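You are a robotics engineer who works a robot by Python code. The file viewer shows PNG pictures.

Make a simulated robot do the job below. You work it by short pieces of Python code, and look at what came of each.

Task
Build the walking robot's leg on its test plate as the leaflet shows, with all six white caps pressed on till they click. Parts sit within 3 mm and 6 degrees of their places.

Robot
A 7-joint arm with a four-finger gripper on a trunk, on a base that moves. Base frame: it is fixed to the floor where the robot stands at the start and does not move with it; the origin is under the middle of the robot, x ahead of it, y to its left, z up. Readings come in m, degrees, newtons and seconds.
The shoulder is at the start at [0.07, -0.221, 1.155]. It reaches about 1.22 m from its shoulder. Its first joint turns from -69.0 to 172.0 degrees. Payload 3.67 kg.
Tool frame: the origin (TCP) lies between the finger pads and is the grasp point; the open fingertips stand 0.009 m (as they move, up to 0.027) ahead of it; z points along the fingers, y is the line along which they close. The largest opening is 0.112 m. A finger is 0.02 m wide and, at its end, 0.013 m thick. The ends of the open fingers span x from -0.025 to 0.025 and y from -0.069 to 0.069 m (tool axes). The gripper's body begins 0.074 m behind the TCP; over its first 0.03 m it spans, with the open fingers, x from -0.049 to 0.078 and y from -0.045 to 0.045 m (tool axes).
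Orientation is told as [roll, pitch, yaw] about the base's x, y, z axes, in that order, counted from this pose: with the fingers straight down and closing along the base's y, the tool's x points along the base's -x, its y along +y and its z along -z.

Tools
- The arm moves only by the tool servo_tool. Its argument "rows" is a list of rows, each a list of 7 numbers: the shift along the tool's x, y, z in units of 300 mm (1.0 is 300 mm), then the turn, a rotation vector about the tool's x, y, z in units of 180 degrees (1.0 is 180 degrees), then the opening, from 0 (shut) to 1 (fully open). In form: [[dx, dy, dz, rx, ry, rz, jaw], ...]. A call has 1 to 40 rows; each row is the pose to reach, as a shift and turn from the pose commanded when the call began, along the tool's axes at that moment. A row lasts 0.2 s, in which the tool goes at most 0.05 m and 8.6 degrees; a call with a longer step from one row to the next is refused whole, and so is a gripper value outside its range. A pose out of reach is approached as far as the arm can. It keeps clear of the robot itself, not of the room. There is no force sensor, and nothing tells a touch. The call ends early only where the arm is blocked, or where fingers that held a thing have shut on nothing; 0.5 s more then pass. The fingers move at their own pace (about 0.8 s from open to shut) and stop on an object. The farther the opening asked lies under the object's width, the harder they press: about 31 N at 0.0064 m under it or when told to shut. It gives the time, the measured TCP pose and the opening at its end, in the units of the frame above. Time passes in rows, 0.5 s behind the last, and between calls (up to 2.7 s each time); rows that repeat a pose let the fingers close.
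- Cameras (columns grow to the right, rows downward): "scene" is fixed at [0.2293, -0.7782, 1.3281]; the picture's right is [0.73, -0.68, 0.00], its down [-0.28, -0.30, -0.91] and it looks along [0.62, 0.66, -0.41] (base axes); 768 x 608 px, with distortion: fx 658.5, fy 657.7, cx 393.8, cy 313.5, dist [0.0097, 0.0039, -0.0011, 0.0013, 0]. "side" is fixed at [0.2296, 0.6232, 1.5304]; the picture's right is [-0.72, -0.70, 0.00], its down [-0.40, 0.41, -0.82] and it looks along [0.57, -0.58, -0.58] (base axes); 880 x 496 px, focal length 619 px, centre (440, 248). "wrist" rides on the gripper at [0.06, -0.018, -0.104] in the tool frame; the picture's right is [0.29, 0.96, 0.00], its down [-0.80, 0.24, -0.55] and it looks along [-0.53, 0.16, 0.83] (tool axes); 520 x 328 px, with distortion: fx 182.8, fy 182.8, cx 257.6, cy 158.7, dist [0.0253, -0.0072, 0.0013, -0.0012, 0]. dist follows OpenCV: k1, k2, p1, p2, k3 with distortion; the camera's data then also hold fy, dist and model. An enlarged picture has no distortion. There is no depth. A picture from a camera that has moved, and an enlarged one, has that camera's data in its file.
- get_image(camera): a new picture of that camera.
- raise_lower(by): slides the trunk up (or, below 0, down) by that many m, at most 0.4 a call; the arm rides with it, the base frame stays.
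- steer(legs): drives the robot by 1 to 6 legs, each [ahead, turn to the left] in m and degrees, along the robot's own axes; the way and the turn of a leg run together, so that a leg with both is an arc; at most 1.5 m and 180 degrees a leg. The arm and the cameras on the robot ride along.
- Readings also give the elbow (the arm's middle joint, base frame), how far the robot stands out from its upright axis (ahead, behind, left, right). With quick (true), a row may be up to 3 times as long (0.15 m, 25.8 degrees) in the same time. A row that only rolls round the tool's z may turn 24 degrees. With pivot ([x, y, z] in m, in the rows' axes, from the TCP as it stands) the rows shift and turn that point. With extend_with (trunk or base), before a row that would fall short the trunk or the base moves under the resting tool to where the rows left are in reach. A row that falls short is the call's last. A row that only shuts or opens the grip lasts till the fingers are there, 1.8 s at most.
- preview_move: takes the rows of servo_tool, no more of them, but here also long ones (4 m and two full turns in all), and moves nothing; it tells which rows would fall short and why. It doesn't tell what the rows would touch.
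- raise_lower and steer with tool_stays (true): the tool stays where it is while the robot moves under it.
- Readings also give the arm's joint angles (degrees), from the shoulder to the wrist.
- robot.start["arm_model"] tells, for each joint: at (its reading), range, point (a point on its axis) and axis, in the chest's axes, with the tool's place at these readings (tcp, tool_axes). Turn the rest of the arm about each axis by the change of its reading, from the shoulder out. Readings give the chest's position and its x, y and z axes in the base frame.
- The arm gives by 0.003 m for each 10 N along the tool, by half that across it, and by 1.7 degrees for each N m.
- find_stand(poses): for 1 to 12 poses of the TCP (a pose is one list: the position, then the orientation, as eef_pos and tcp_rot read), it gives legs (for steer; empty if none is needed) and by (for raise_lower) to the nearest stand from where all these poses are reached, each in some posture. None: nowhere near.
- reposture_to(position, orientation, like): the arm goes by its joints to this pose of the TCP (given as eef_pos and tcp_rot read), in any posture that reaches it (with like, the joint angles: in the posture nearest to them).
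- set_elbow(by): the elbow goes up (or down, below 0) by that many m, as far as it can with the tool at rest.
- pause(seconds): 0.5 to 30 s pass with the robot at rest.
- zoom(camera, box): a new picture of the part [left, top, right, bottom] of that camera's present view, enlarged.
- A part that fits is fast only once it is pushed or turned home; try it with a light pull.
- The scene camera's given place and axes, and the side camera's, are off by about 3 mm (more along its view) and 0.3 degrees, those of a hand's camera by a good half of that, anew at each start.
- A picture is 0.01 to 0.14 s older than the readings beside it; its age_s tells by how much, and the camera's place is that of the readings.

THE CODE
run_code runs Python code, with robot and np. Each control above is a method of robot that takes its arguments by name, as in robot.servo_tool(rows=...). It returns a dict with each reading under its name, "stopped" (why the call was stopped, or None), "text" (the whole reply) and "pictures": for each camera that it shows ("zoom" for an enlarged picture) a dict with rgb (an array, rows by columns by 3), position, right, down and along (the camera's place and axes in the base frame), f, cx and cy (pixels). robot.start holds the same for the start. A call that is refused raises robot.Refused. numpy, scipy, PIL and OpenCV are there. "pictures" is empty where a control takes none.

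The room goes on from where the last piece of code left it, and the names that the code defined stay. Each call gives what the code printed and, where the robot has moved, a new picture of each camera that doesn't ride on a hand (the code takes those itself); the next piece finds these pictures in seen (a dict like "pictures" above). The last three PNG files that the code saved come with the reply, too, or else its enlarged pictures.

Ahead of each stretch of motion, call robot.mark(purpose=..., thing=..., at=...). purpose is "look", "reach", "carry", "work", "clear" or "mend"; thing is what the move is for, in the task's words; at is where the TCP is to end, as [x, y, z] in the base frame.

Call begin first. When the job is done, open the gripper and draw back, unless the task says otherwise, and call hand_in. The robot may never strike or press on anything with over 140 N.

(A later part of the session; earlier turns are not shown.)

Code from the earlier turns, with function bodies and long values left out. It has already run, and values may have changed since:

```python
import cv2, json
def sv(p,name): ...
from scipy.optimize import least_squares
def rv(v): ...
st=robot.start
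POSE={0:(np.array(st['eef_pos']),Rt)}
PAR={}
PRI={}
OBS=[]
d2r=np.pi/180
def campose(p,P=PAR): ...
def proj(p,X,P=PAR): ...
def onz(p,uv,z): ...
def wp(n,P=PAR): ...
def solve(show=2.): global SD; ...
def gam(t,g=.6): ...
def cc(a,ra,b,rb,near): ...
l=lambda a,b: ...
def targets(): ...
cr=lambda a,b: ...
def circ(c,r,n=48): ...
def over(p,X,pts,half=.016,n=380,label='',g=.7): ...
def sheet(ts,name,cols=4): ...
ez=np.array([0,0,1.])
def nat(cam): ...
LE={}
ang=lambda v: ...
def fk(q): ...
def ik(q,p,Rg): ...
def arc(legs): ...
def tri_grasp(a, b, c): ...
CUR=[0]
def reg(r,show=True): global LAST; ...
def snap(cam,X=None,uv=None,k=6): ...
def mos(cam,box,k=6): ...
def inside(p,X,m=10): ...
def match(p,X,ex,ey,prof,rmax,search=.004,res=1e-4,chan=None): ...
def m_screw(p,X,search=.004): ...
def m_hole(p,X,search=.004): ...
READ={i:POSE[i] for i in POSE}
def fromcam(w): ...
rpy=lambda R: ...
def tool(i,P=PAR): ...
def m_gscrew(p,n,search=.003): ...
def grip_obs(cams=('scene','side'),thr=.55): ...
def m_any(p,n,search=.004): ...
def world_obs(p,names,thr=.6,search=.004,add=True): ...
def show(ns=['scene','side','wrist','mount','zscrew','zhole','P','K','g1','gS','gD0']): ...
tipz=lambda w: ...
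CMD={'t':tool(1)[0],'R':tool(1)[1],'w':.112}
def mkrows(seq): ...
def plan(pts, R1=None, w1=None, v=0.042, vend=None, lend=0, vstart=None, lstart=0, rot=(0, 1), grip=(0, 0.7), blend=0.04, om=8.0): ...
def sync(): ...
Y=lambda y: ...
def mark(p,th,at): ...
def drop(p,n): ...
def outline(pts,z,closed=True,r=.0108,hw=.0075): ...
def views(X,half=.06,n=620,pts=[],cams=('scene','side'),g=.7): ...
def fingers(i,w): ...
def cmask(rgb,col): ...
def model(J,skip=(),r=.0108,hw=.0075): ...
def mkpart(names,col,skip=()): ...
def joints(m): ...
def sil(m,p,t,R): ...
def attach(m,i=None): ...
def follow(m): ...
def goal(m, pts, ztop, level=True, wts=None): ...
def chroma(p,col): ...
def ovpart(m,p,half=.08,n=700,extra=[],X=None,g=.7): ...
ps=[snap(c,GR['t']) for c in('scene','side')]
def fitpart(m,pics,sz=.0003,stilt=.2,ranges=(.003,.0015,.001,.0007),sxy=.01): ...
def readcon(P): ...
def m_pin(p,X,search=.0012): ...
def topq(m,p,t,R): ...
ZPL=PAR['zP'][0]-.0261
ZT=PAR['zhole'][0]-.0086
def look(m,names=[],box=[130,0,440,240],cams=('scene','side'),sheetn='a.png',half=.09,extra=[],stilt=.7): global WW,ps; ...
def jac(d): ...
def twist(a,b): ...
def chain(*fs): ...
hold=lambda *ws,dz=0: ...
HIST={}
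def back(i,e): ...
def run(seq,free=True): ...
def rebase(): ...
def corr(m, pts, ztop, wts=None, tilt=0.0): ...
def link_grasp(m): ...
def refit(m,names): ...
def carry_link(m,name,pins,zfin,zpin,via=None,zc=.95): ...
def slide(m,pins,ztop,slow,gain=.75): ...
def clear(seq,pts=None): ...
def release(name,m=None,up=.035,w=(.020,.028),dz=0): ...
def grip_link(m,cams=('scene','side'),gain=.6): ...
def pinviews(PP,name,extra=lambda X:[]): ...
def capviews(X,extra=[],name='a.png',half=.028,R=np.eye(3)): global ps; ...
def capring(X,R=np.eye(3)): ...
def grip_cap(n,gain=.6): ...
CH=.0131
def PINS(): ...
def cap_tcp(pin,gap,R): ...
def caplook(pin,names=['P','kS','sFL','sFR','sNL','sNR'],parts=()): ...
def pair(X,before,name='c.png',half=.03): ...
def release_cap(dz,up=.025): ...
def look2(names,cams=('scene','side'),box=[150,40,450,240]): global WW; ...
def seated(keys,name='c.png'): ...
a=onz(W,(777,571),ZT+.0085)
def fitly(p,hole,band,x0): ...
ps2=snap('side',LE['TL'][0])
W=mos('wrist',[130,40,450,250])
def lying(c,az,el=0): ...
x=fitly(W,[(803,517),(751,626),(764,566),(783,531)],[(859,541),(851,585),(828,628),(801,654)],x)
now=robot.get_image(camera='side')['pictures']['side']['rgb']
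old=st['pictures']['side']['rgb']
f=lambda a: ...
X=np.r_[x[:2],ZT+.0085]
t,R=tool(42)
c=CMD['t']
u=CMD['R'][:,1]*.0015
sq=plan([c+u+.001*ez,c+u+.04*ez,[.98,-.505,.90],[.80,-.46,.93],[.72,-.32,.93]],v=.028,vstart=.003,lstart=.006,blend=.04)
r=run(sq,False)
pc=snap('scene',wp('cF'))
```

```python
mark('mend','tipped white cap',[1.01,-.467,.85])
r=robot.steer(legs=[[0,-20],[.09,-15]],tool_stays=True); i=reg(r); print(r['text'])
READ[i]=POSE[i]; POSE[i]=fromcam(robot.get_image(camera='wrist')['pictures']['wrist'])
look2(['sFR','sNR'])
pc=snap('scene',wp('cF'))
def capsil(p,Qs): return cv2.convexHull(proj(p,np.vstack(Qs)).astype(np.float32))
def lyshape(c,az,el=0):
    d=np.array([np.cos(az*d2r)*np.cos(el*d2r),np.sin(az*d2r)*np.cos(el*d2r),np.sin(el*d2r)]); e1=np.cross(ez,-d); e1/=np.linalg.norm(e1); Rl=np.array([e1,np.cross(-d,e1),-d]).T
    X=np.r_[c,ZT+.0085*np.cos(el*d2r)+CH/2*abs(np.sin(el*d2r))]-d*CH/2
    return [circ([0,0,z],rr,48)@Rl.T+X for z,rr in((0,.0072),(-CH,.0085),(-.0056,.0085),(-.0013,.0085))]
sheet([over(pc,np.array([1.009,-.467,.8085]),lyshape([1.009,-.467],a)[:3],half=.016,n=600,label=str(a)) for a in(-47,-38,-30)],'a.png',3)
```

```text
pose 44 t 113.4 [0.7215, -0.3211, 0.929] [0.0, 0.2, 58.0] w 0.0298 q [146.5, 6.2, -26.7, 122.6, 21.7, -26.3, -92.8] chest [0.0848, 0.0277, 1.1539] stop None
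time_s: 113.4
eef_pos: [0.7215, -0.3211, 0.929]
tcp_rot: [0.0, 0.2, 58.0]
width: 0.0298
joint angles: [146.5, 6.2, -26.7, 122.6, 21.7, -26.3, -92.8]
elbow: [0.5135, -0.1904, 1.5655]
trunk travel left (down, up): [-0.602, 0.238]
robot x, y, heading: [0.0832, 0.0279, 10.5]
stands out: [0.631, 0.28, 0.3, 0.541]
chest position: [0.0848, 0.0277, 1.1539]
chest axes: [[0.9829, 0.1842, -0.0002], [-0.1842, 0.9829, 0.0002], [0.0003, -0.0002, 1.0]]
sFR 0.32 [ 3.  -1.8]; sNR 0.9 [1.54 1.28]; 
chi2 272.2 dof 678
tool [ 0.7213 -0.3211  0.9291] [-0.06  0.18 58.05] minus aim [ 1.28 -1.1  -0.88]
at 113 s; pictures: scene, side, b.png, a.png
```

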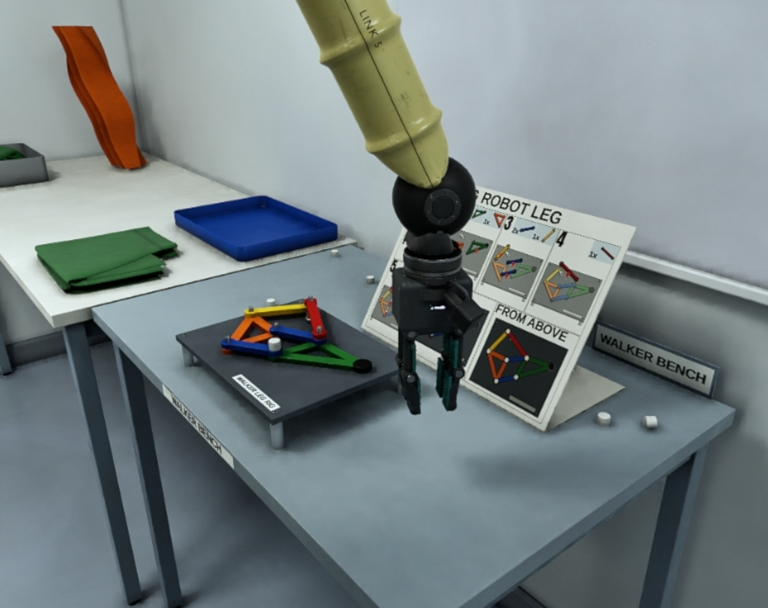

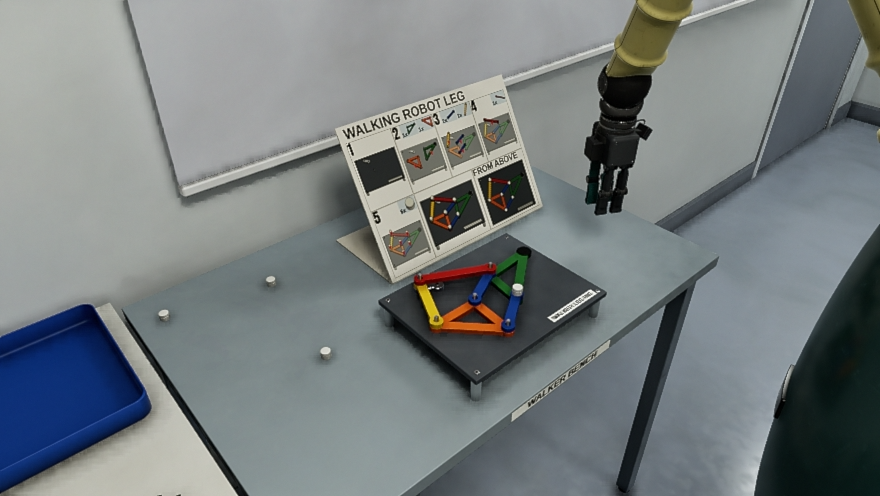

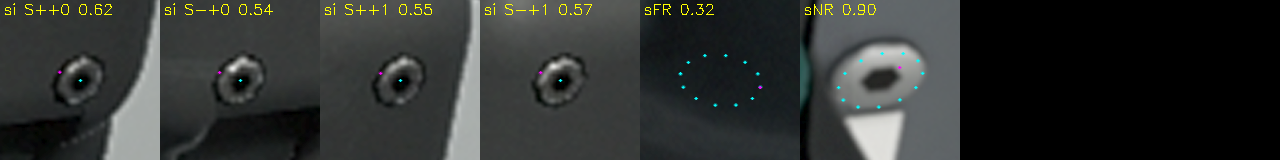

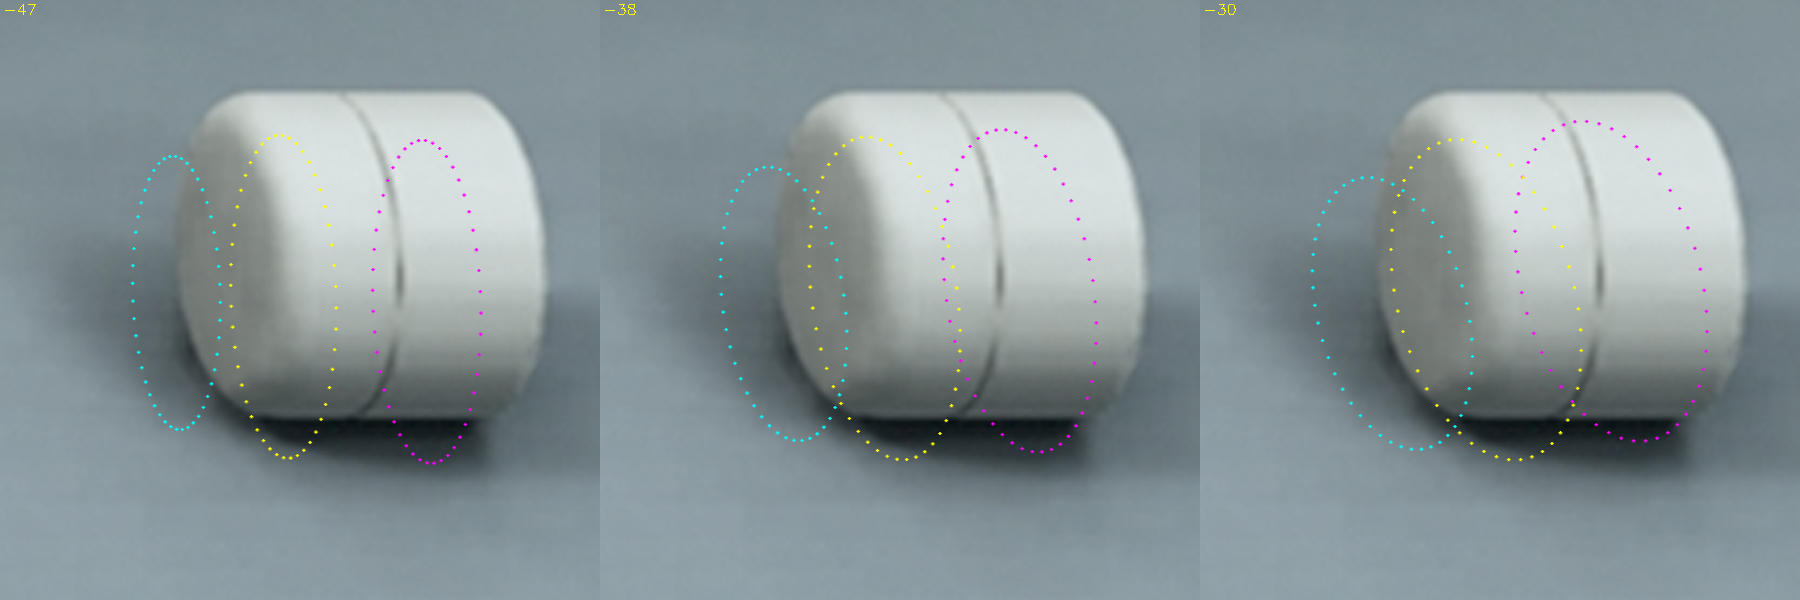

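```python
HIST.clear(); sync(); HIST[44]=(CMD['t'],CMD['R'])
def unover(p,X,half,n,pts):
    t,R=campose(p); s=p['f']/((X-t)@R[:,2]); z=n/2/(half*s); return (np.array(pts,float)-n/2)/z+proj(p,X)
def fitsil(p,pts,band,x0):
    def res(x):
        Q=lyshape(x[:2],x[2]); h=capsil(p,Q); b=proj(p,Q[2]).astype(np.float32)
        return [cv2.pointPolygonTest(h,tuple(map(float,u)),True) for u in pts]+[cv2.pointPolygonTest(b,tuple(map(float,u)),True) for u in band]
    s=least_squares(res,x0,x_scale=[1e-3,1e-3,1],diff_step=[2e-5,4e-5,5e-3]); print(s.x,np.round(s.fun,1)); return s.x
X=np.array([1.009,-.467,.8085])
x=fitsil(pc,unover(pc,X,.016,600,[(260,91),(465,91),(520,140),(546,270),(525,380),(480,418),(290,418),(176,240),(200,350)]),unover(pc,X,.016,600,[(375,140),(400,275),(385,375)]),[1.014,-.467,-43])
dv=np.array([np.cos(x[2]*d2r),np.sin(x[2]*d2r),0]); Rf=Y(x[2]+90)
def flick_start(x,gap): return np.r_[x[:2],ZT+.0135+tipz(.03)]+dv*(-CH/2-gap+.0149)+Rf[:,0]*.015
f0=flick_start(x,.003); c=CMD['t']
sq=plan([[.83,-.47,.92],f0+[0,-.004,.045],f0+.032*ez],Rf,v=.035,vend=.012,lend=.02,rot=(0,.6),blend=.08); print(f0,clear(sq),clear([(f0,Rf,.03)]))
mark('mend','tipped white cap',f0); r=run(sq); print(r['chest axes'])
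```

```text
[  1.0149  -0.467  -42.5054] [-0.7 -0.3 -1.2 -1.   0.  -1.  -0.6 -0.9 -0.5 -0.2  0.4  0.6]
[ 1.0087 -0.4817  0.8406] (0.0228, 'body', 13) (0.0269, 'body', 0)
pose 45 t 117.1 [1.0088, -0.4807, 0.8732] [0.1, -0.1, 47.5] w 0.0298 q [118.5, 18.2, -29.5, 67.9, 22.5, -52.7, -80.7] chest [0.0849, 0.0272, 1.1535] stop None
  rows 14 cam-tool [ 1.009 -0.481  0.873] [ 0.2  -0.08 47.41] minus aim mm [0.26 0.67 0.35] [ 0.19  0.09 -0.08]
[[0.9828, 0.1848, -0.0003], [-0.1848, 0.9828, 0.0006], [0.0004, -0.0006, 1.0]]
at 117 s; pictures: scene, side
```

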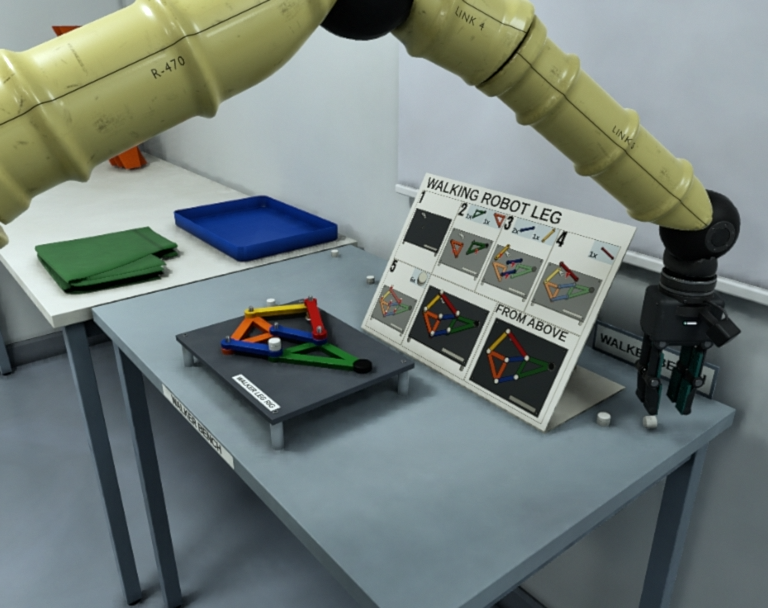

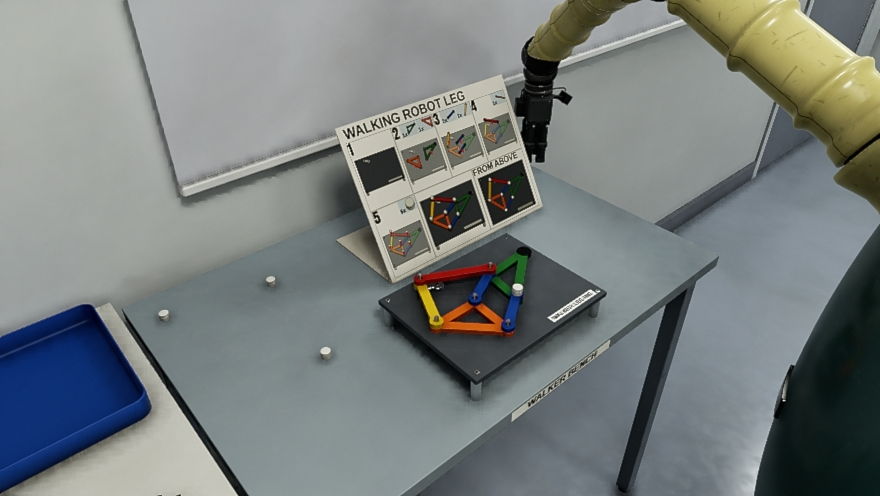

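```python
look2(['cE']); X=np.r_[x[:2],ZT+.0085]; Wh=WW
r=run(plan([f0+.0005*ez],v=.015,vend=.003,lend=.004))
look2(['cE']); t,R=tool(CUR[0]); print('cap in tool',(R.T@(X-t)*1000).round(1),'tip h',(t[2]-tipz(.03)-ZT)*1000)
pc=snap('scene',X)
sheet([over(Wh,X,lyshape(x[:2],x[2])[:3],half=.03,n=600),over(WW,X,lyshape(x[:2],x[2])[:3]+fingers(CUR[0],.0298),half=.03,n=600),over(pc,X+.02*ez,lyshape(x[:2],x[2])[:3]+fingers(CUR[0],.0298),half=.05,n=600)],'a.png',3)
```

```text
cE -0.07 [-1.  3.]; 
chi2 274.5 dof 692
tool [ 1.0091 -0.4806  0.8727] [ 0.16 -0.08 47.44] minus aim [0.35 1.1  0.08]
pose 46 t 118.4 [1.0088, -0.4801, 0.8397] [0.1, 0.0, 47.5] w 0.0298 q [116.2, 19.0, -28.2, 67.3, 22.6, -51.0, -80.7] chest [0.0856, 0.027, 1.1531] stop None
  rows 5 cam-tool [ 1.0086 -0.48    0.842 ] [ 0.13 -0.06 47.46] minus aim mm [-0.12  1.69  0.92] [ 0.13  0.06 -0.04]
cE 0.21 [ 3. -3.]; 
chi2 281.3 dof 706
tool [ 1.0087 -0.4804  0.8418] [ 0.13 -0.04 47.48] minus aim [-0.04  1.34  0.65]
cap in tool [-14.    4.3  33.1] tip h 14.6512450421028
at 118 s; pictures: scene, side, b.png, a.png
```

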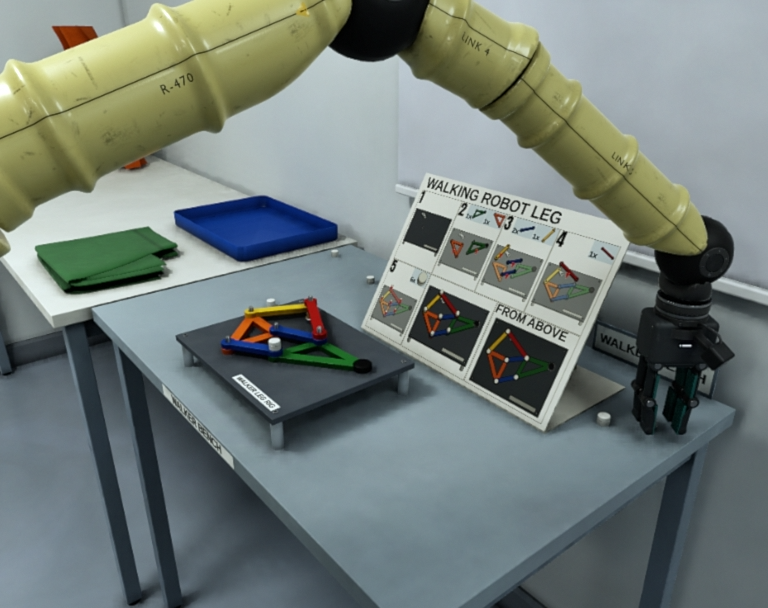

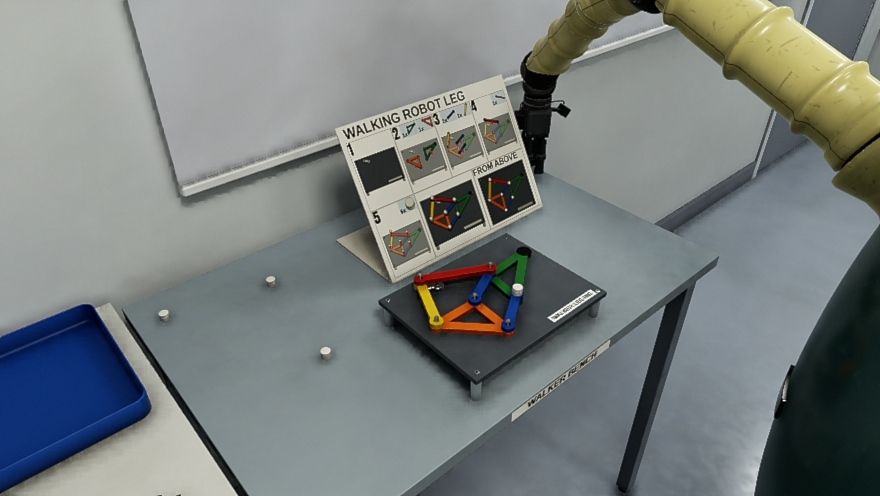

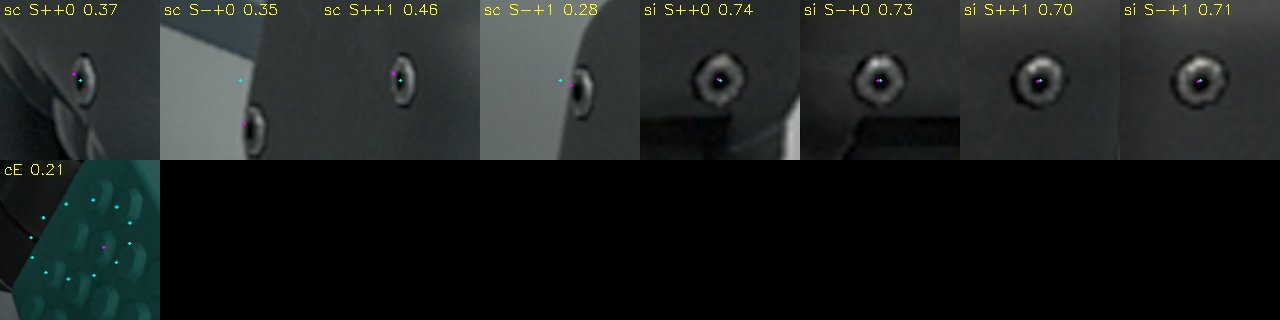

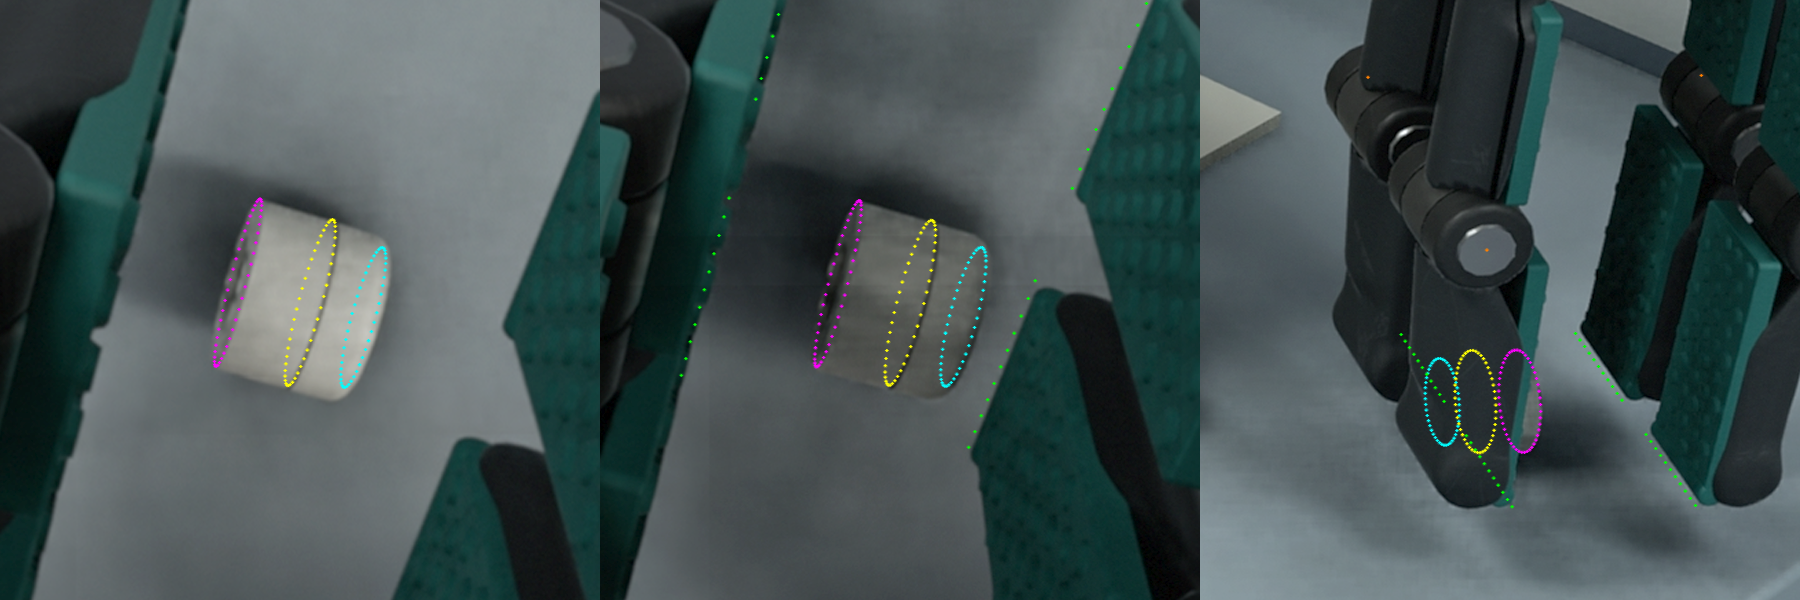

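```python
c=CMD['t'].copy(); P_=lambda h,z:c+dv*h/1000+ez*z/1000
arcp=[(2.5,-2.1),(3.7,-2.1)]+[(4+h,-2.1+z) for h,z in[(1.2,1.3),(2.6,2.5),(4.1,3.5),(5.7,4.4),(7.4,5.2),(9.1,5.8),(10.9,6.2),(12.7,6.4),(14.5,6.4),(16.5,6.3)]]
r=run([(P_(h,z),CMD['R'],CMD['w']) for h,z in arcp])
look2([]); Xu=np.r_[x[:2],PAR['zcap'][0]]+dv*(CH/2+.0085); capviews(Xu,half=.035)
```

```text
pose 47 t 121.0 [1.0233, -0.4947, 0.8434] [0.1, 0.0, 47.5] w 0.0298 q [114.7, 20.3, -28.2, 63.0, 22.1, -53.5, -80.2] chest [0.0856, 0.0269, 1.1531] stop None
  rows 12 cam-tool [ 1.0222 -0.4946  0.8444] [ 0.18 -0.11 47.47] minus aim mm [-1.64  0.98 -0.96] [ 0.21  0.06 -0.02]

chi2 287.4 dof 720
tool [ 1.0232 -0.4946  0.8447] [ 0.16 -0.06 47.48] minus aim [-0.66  0.93 -0.62]
at 121 s; pictures: scene, side, b.png, a.png
```

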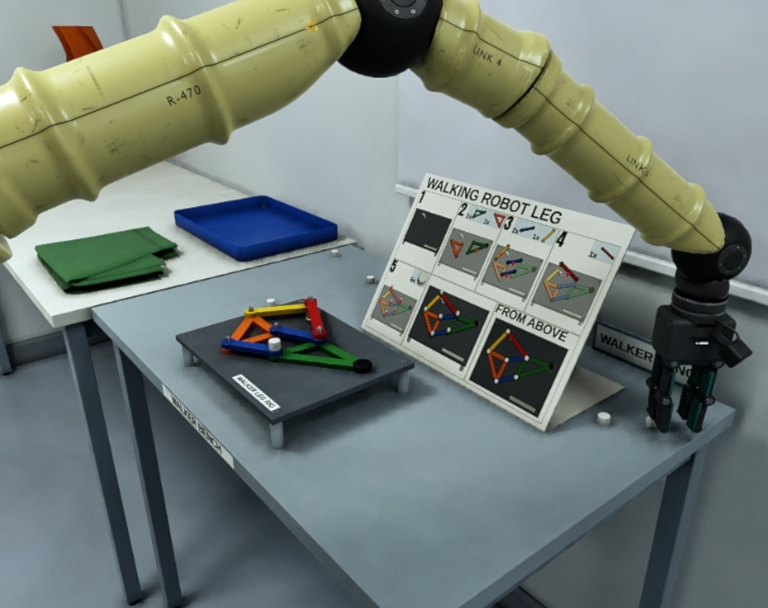

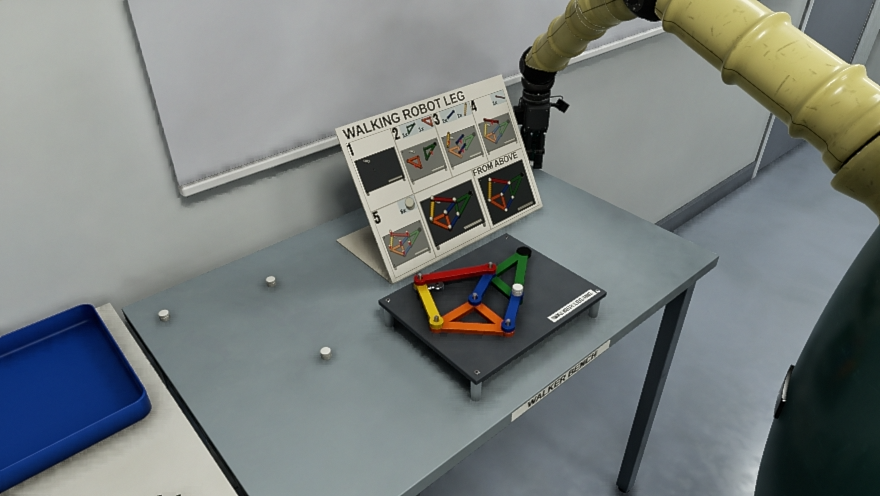

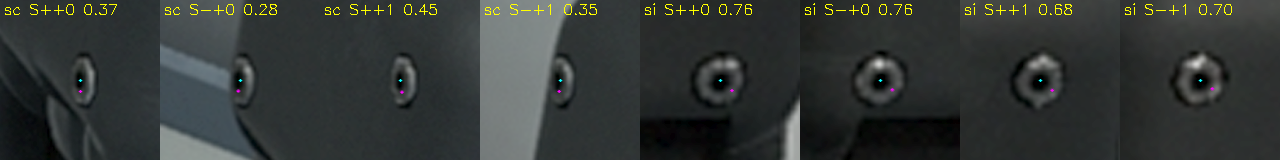

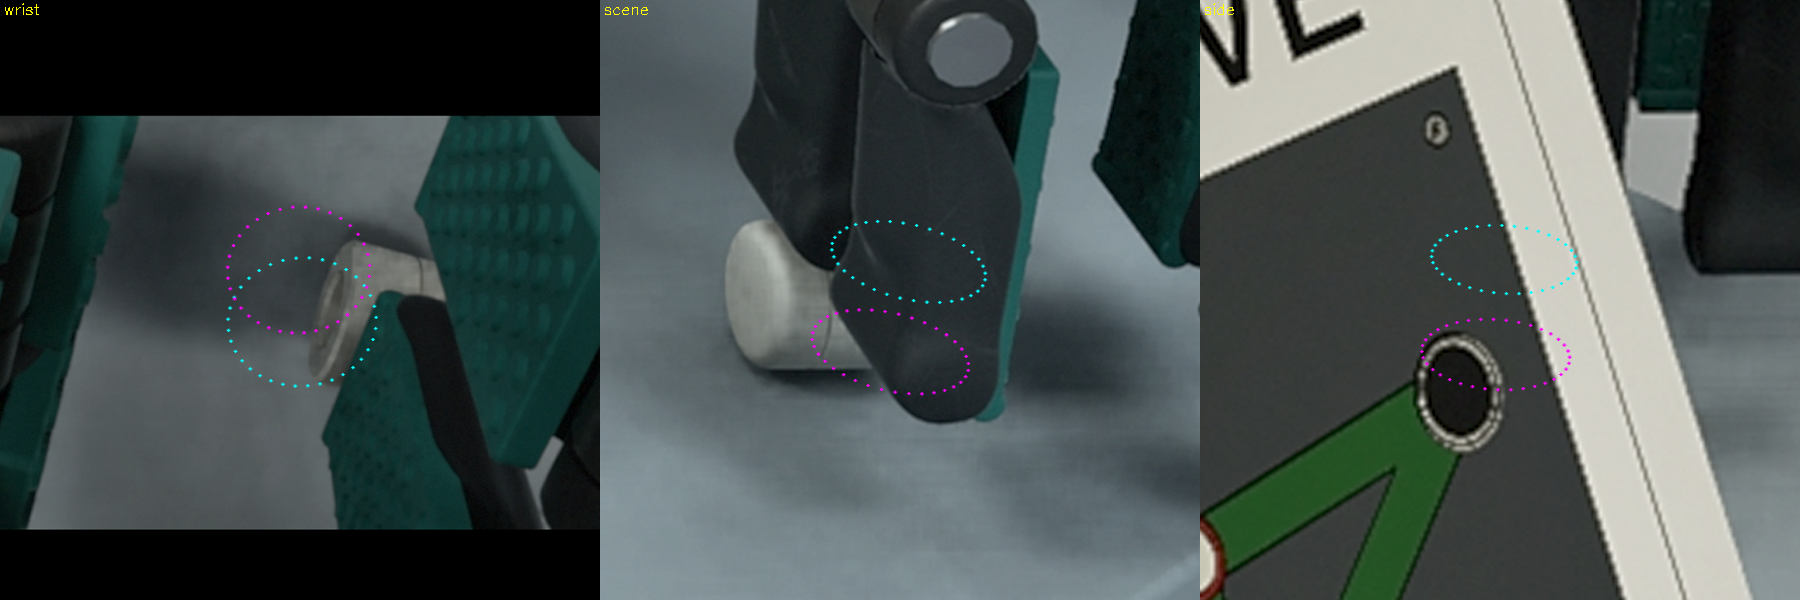

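```python
Xv=Xu-.006*ez
x1=fitsil(ps[1],unover(ps[1],Xv,.035,600,[(155,222),(135,240),(125,285),(132,335),(155,365),(200,369),(260,369)]),unover(ps[1],Xv,.035,600,[(231,325),(226,355)]),[1.018,-.47,-42])
x2=fitsil(ps[0],unover(ps[0],Xv,.035,600,[(355,240),(390,249),(420,258),(335,260),(318,305),(309,355),(316,381)]),unover(ps[0],Xv,.035,600,[(422,265),(420,290)]),[1.018,-.47,-42])
x=(x1+x2)/2; X=np.r_[x[:2],ZT+.0085]
sheet([over(p,X,lyshape(x[:2],x[2])[:3],half=.025,n=600) for p in ps[:2]],'a.png',2)
rebase()
Rp=Y(x[2]); tp=np.r_[x[:2],ZT+.002+tipz(.017)]+Rp[:,0]*.020; c=CMD['t']
sq=plan([c+.02*ez,np.r_[(c[:2]+tp[:2])/2,.87],tp+.035*ez,tp+.014*ez],Rp,.032,vstart=.005,lstart=.004,vend=.004,lend=.004,rot=(.12,.6),blend=.015); print(len(sq),tp,clear(sq),clear([(tp,Rp,.032)]))
Rs=rv([80*d2r,0,0])@Y(-90); HL=np.array([-.02,0,.0199]); ts=np.array([.66,-.135,ZPL+.009])-Rs@HL; print(ts,Rs)
def simq(seq):
    q=np.array(LAST['joint angles']); Rc=np.array(LAST['chest axes']).T; out=[]
    for t,R,w in seq:
        q,e=ik(q,Rc.T@(t-LAST['chest position']),Rc.T@R); out.append(np.r_[q.round(0),round(e,4)])
    return np.array(out)
full=chain(lambda:sq,lambda:plan([tp+.04*ez,[.86,-.46,.92],[.68,-.2,.93],ts+.03*ez,ts],Rs,rot=(.3,.92),blend=.06))
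print(simq(full)[::3]); print(len(full),clear(full[len(sq):]),robot.preview_move(rows=mkrows(full[::-2][::-1]))['text'])
```

```text
[  1.017   -0.47   -39.5772] [-0.9 -0.2  0.5 -0.7 -0.5  0.6 -0.6  0.1 -0.9]
[  1.0181  -0.4705 -43.7808] [ 0.8 -0.2 -0.2 -0.5 -0.5  0.2 -0.2 -1.4  0.5]
rebase [-0.2   0.83  0.88] [0.11 0.04 0.01]
16 [ 1.0026 -0.4569  0.8287] (0.0157, 'body', 13) (0.0154, 'cam', 0)
[ 0.66   -0.1511  0.8865] [[-0.      1.      0.    ]
 [ 0.1736  0.      0.9848]
 [ 0.9848  0.     -0.1736]]
[[115.      20.     -28.      63.      22.     -54.     -80.       0.    ]
 [115.      18.     -32.      64.      27.     -55.     -64.       0.    ]
 [114.      15.     -36.      65.      33.     -56.     -44.       0.    ]
 [114.      12.     -40.      67.      39.     -57.     -23.       0.    ]
 [112.       9.     -43.      69.      44.     -58.      -3.       0.    ]
 [111.       9.     -42.      71.      45.     -56.      -3.       0.    ]
 [117.       7.     -43.      78.      45.     -54.      -6.       0.    ]
 [127.       4.     -44.      97.      45.     -50.     -13.       0.    ]
 [131.       8.     -41.     101.      47.     -65.      -6.       0.0001]
 [133.      12.     -36.     107.      52.     -75.      -0.       0.0001]
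 [134.      18.     -30.     115.      59.     -81.       3.       0.0001]
 [130.      24.     -22.     123.      68.     -83.       2.       0.    ]]
36 (0.0161, 'body', 1) every row is in reach
at 121 s; pictures: scene, side, a.png
```

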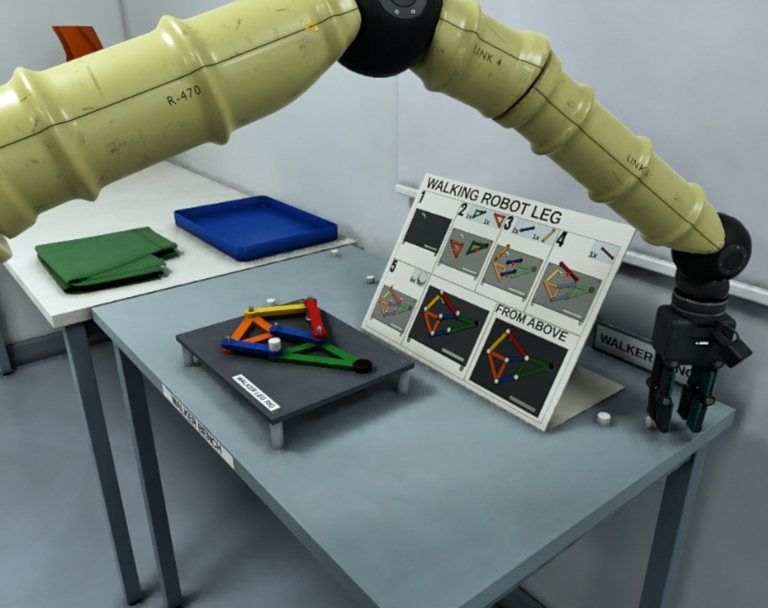

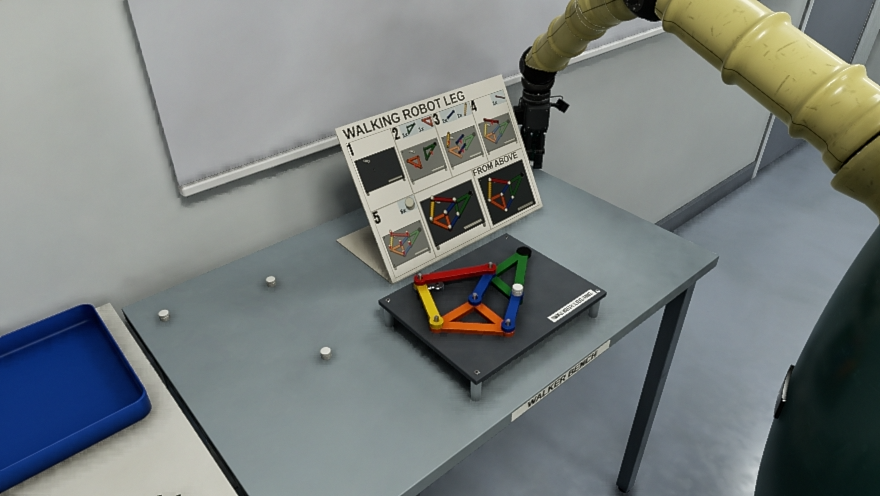

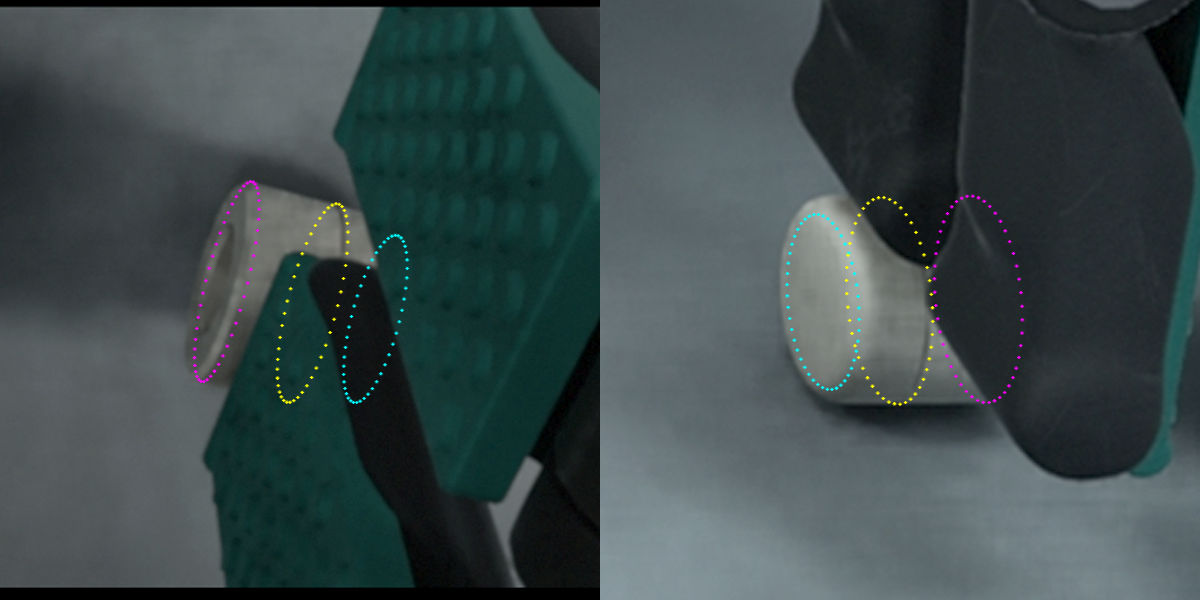

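```python
mark('mend','tipped white cap',tp); r=run(sq); print(r['elbow'])
look2(['cE']); t,R=tool(CUR[0]); print('cap in tool',(R.T@(X-t)*1000).round(1),'tip h',(t[2]-tipz(.03)-ZT)*1000, wp('cE'))
pc=snap('scene',X)
sheet([over(WW,X,lyshape(x[:2],x[2])[:3]+fingers(CUR[0],r['width']),half=.03,n=600),over(pc,X+.02*ez,lyshape(x[:2],x[2])[:3]+fingers(CUR[0],r['width']),half=.05,n=600)],'a.png',2)
PG47=snap('scene',t+.125*ez,k=3); sv(gam(PG47['rgb'],.7),'c.png')
```

```text
pose 48 t 124.7 [1.0013, -0.4567, 0.8426] [-0.2, -0.2, -41.8] w 0.0327 q [111.3, 8.4, -42.3, 70.7, 45.4, -55.4, -2.7] chest [0.0852, 0.0273, 1.153] stop None
  rows 16 cam-tool [ 1.0016 -0.4564  0.842 ] [ -0.05  -0.21 -41.84] minus aim mm [-1.03  0.59 -0.76] [-0.17 -0.13 -0.16]
[0.6901, -0.1874, 1.3113]
cE 0.73 [-2.12 -0.66]; 
chi2 290.5 dof 734
tool [ 1.0017 -0.4569  0.8421] [ -0.1   -0.19 -41.81] minus aim [-0.96  0.01 -0.62]
cap in tool [-20.6   0.7  33.5] tip h 14.997501434862892 [ 0.9768 -0.4178  0.8135]
at 125 s; pictures: scene, side, b.png, a.png, c.png
```

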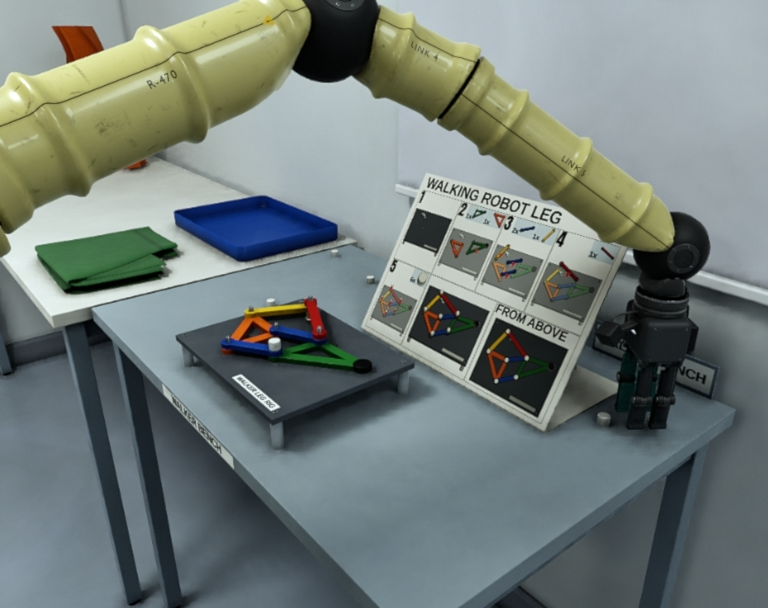

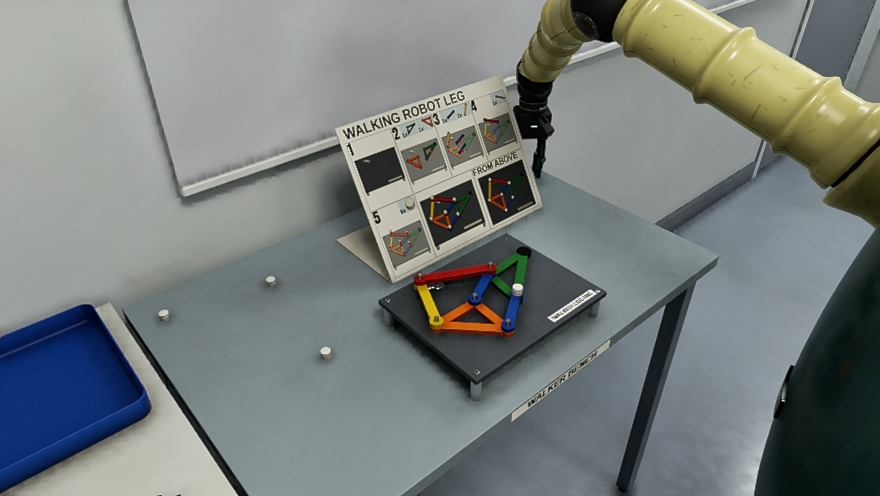

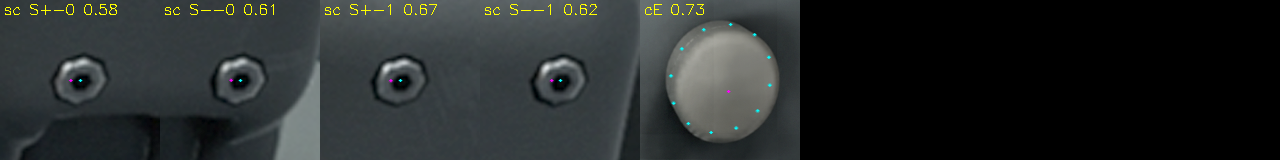

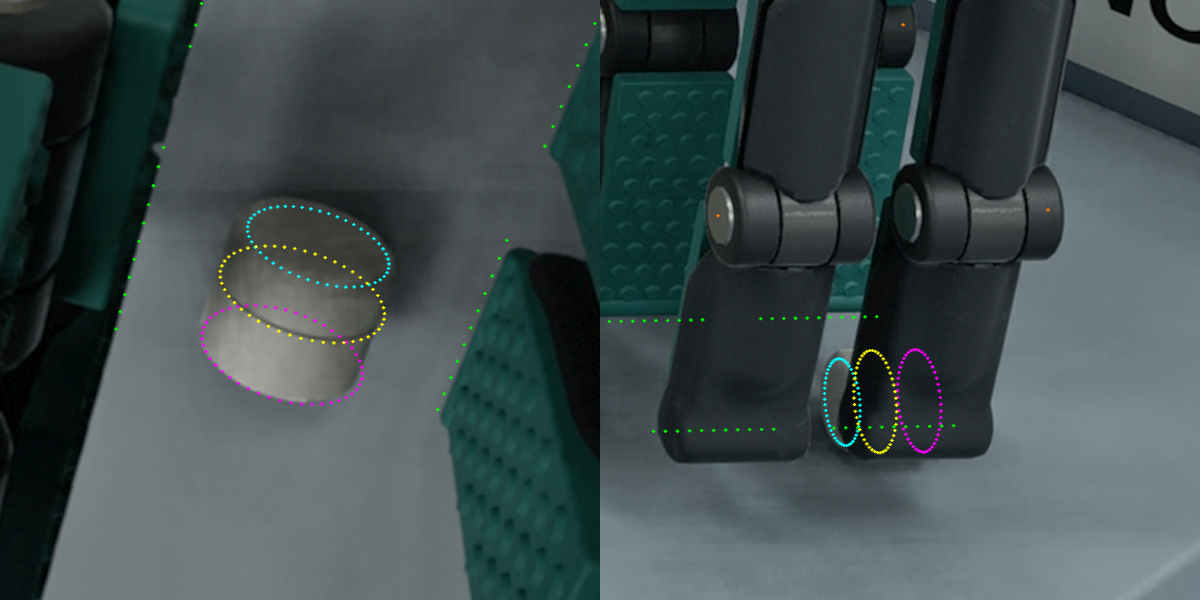

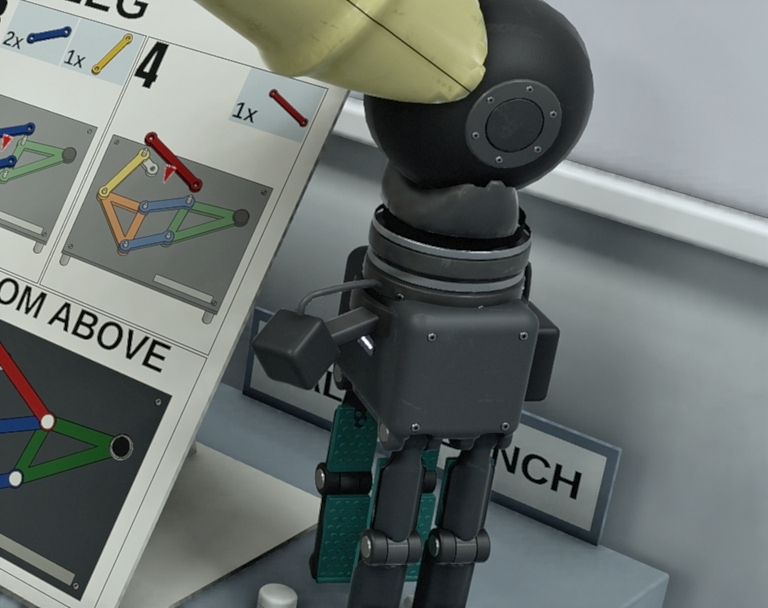

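```python
d=R@[-.0005,.0005,.0126]
r=run(chain(lambda:plan([CMD['t']+d],w1=.025,v=.006),hold(.021,.017,.011,.011)),False)
look2([],('scene',)); t,R=tool(CUR[0]); print('cap in tool',(R.T@(X-t)*1000).round(1))
HL=R.T@(X-t); HL[1]=0; RL=np.array([[0,0,1.],[0,1,0],[-1,0,0]])
def heldly():
    t,R=tool(CUR[0]); return [(circ([0,0,z+CH/2],rr,48)@RL.T+HL)@R.T+t for z,rr in((0,.0072),(-CH,.0085),(-.0056,.0085))]
pc=snap('scene',X)
sheet([over(WW,X,heldly(),half=.03,n=600),over(pc,X+.01*ez,heldly(),half=.04,n=600)],'a.png',2)
```

```text
pose 49 t 126.5 [1.0028, -0.4577, 0.8302] [0.0, 0.0, -41.8] w 0.0167 q [110.6, 8.9, -41.8, 70.3, 45.4, -54.9, -2.7] chest [0.0854, 0.0272, 1.153] stop None
  rows 7 cam-tool [ 1.0016 -0.4565  0.831 ] [  0.03  -0.04 -41.72] minus aim mm [-1.73  0.41  0.89] [-0.   -0.04 -0.04]

chi2 294.5 dof 748
tool [ 1.002  -0.4573  0.8305] [  0.02  -0.02 -41.75] minus aim [-1.33 -0.36  0.31]
cap in tool [-20.2   0.7  21.7]
at 127 s; pictures: scene, side, b.png, a.png
```

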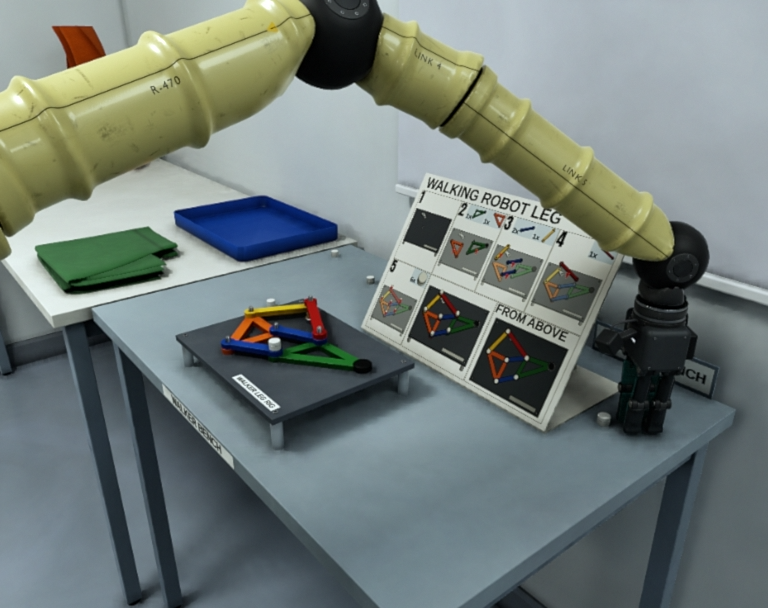

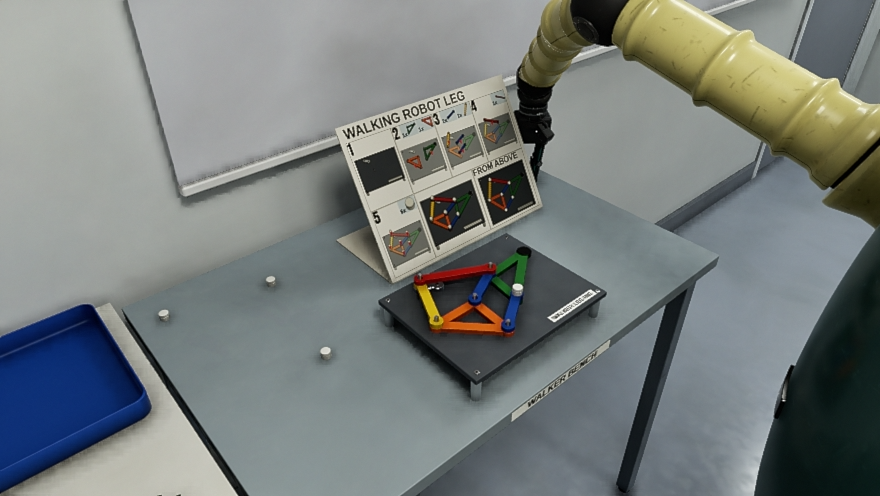

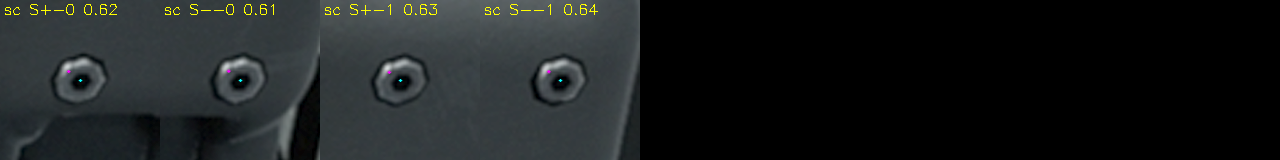

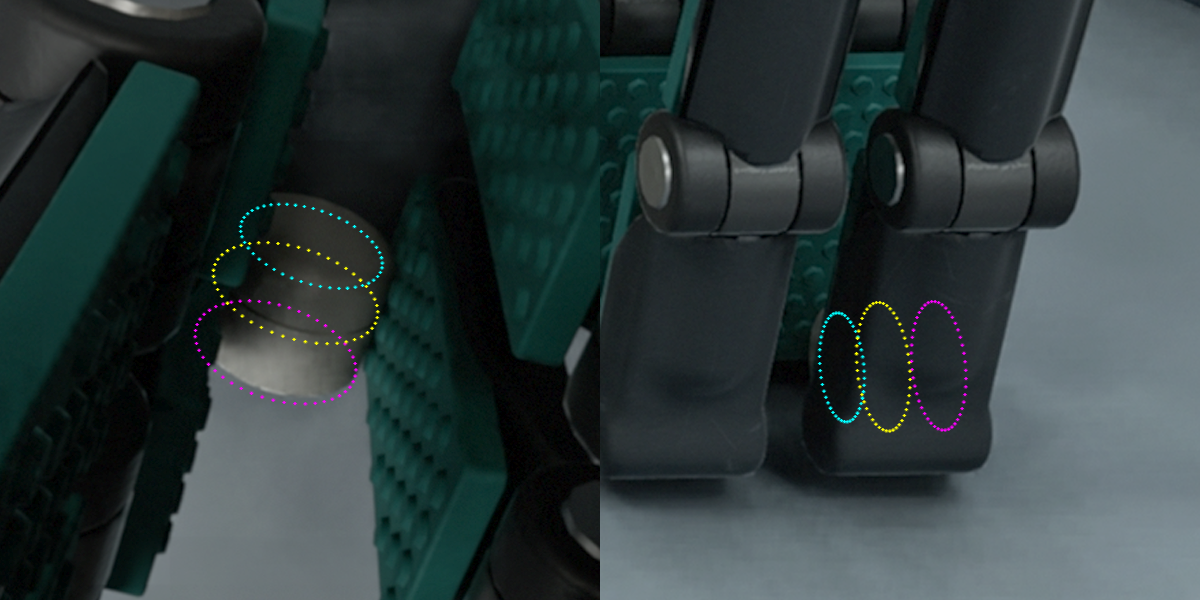

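```python
rebase(); HL=np.array([-.0194,0,.0217]); Rs=rv([84*d2r,0,0])@Y(-90); spot=np.array([.68,-.135])
ts=np.r_[spot,ZPL+.0078]-Rs@HL; c=CMD['t']
sq=plan([c+[0,-.002,.035],[.86,-.47,.92],[.69,-.22,.93],ts+.035*ez,ts+.005*ez],Rs,vstart=.01,lstart=.01,vend=.003,lend=.004,rot=(.28,.9),blend=.06)
cl=clear(sq); print(cl,len(sq)); assert cl[0]>.012
mark('mend','tipped white cap',ts); r=run(sq)
look2(['P','K','kS','sNL','sFL']); t,R=tool(CUR[0]); X=t+R@HL; print('cap centre over plate mm',(X[2]-ZPL)*1000)
sheet([over(p,X,heldly(),half=.03,n=600) for p in(WW,snap('scene',X),snap('side',X))],'a.png',3)
```

```text
rebase [ 0.02  0.1  -0.44] [-0.04 -0.   -0.02]
(0.0175, 'body', 1) 22
pose 50 t 131.4 [0.6802, -0.1561, 0.8897] [0.2, 83.9, -89.5] w 0.0167 q [125.0, 25.8, -19.5, 118.4, 68.5, -86.9, 1.7] chest [0.0854, 0.0269, 1.1528] stop None
  rows 22 cam-tool [ 0.679  -0.1549  0.8889] [  0.44  83.91 -89.36] minus aim mm [-1.02 -0.3   0.23] [-0.09 -0.05  0.2 ]
P 0.29 [-0.78 -1.74]; K 0.41 [ 0.19 -0.78]; kS 0.4 [-2.83 -1.26]; sNL 0.39 [-3.  -1.2]; sFL 0.43 [-2.21  0.78]; 
chi2 298.0 dof 754
tool [ 0.6794 -0.1553  0.8892] [  0.34  83.9  -89.42] minus aim [-0.55 -0.78  0.54]
cap centre over plate mm 13.309792158572087
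at 131 s; pictures: scene, side, b.png, a.png
```

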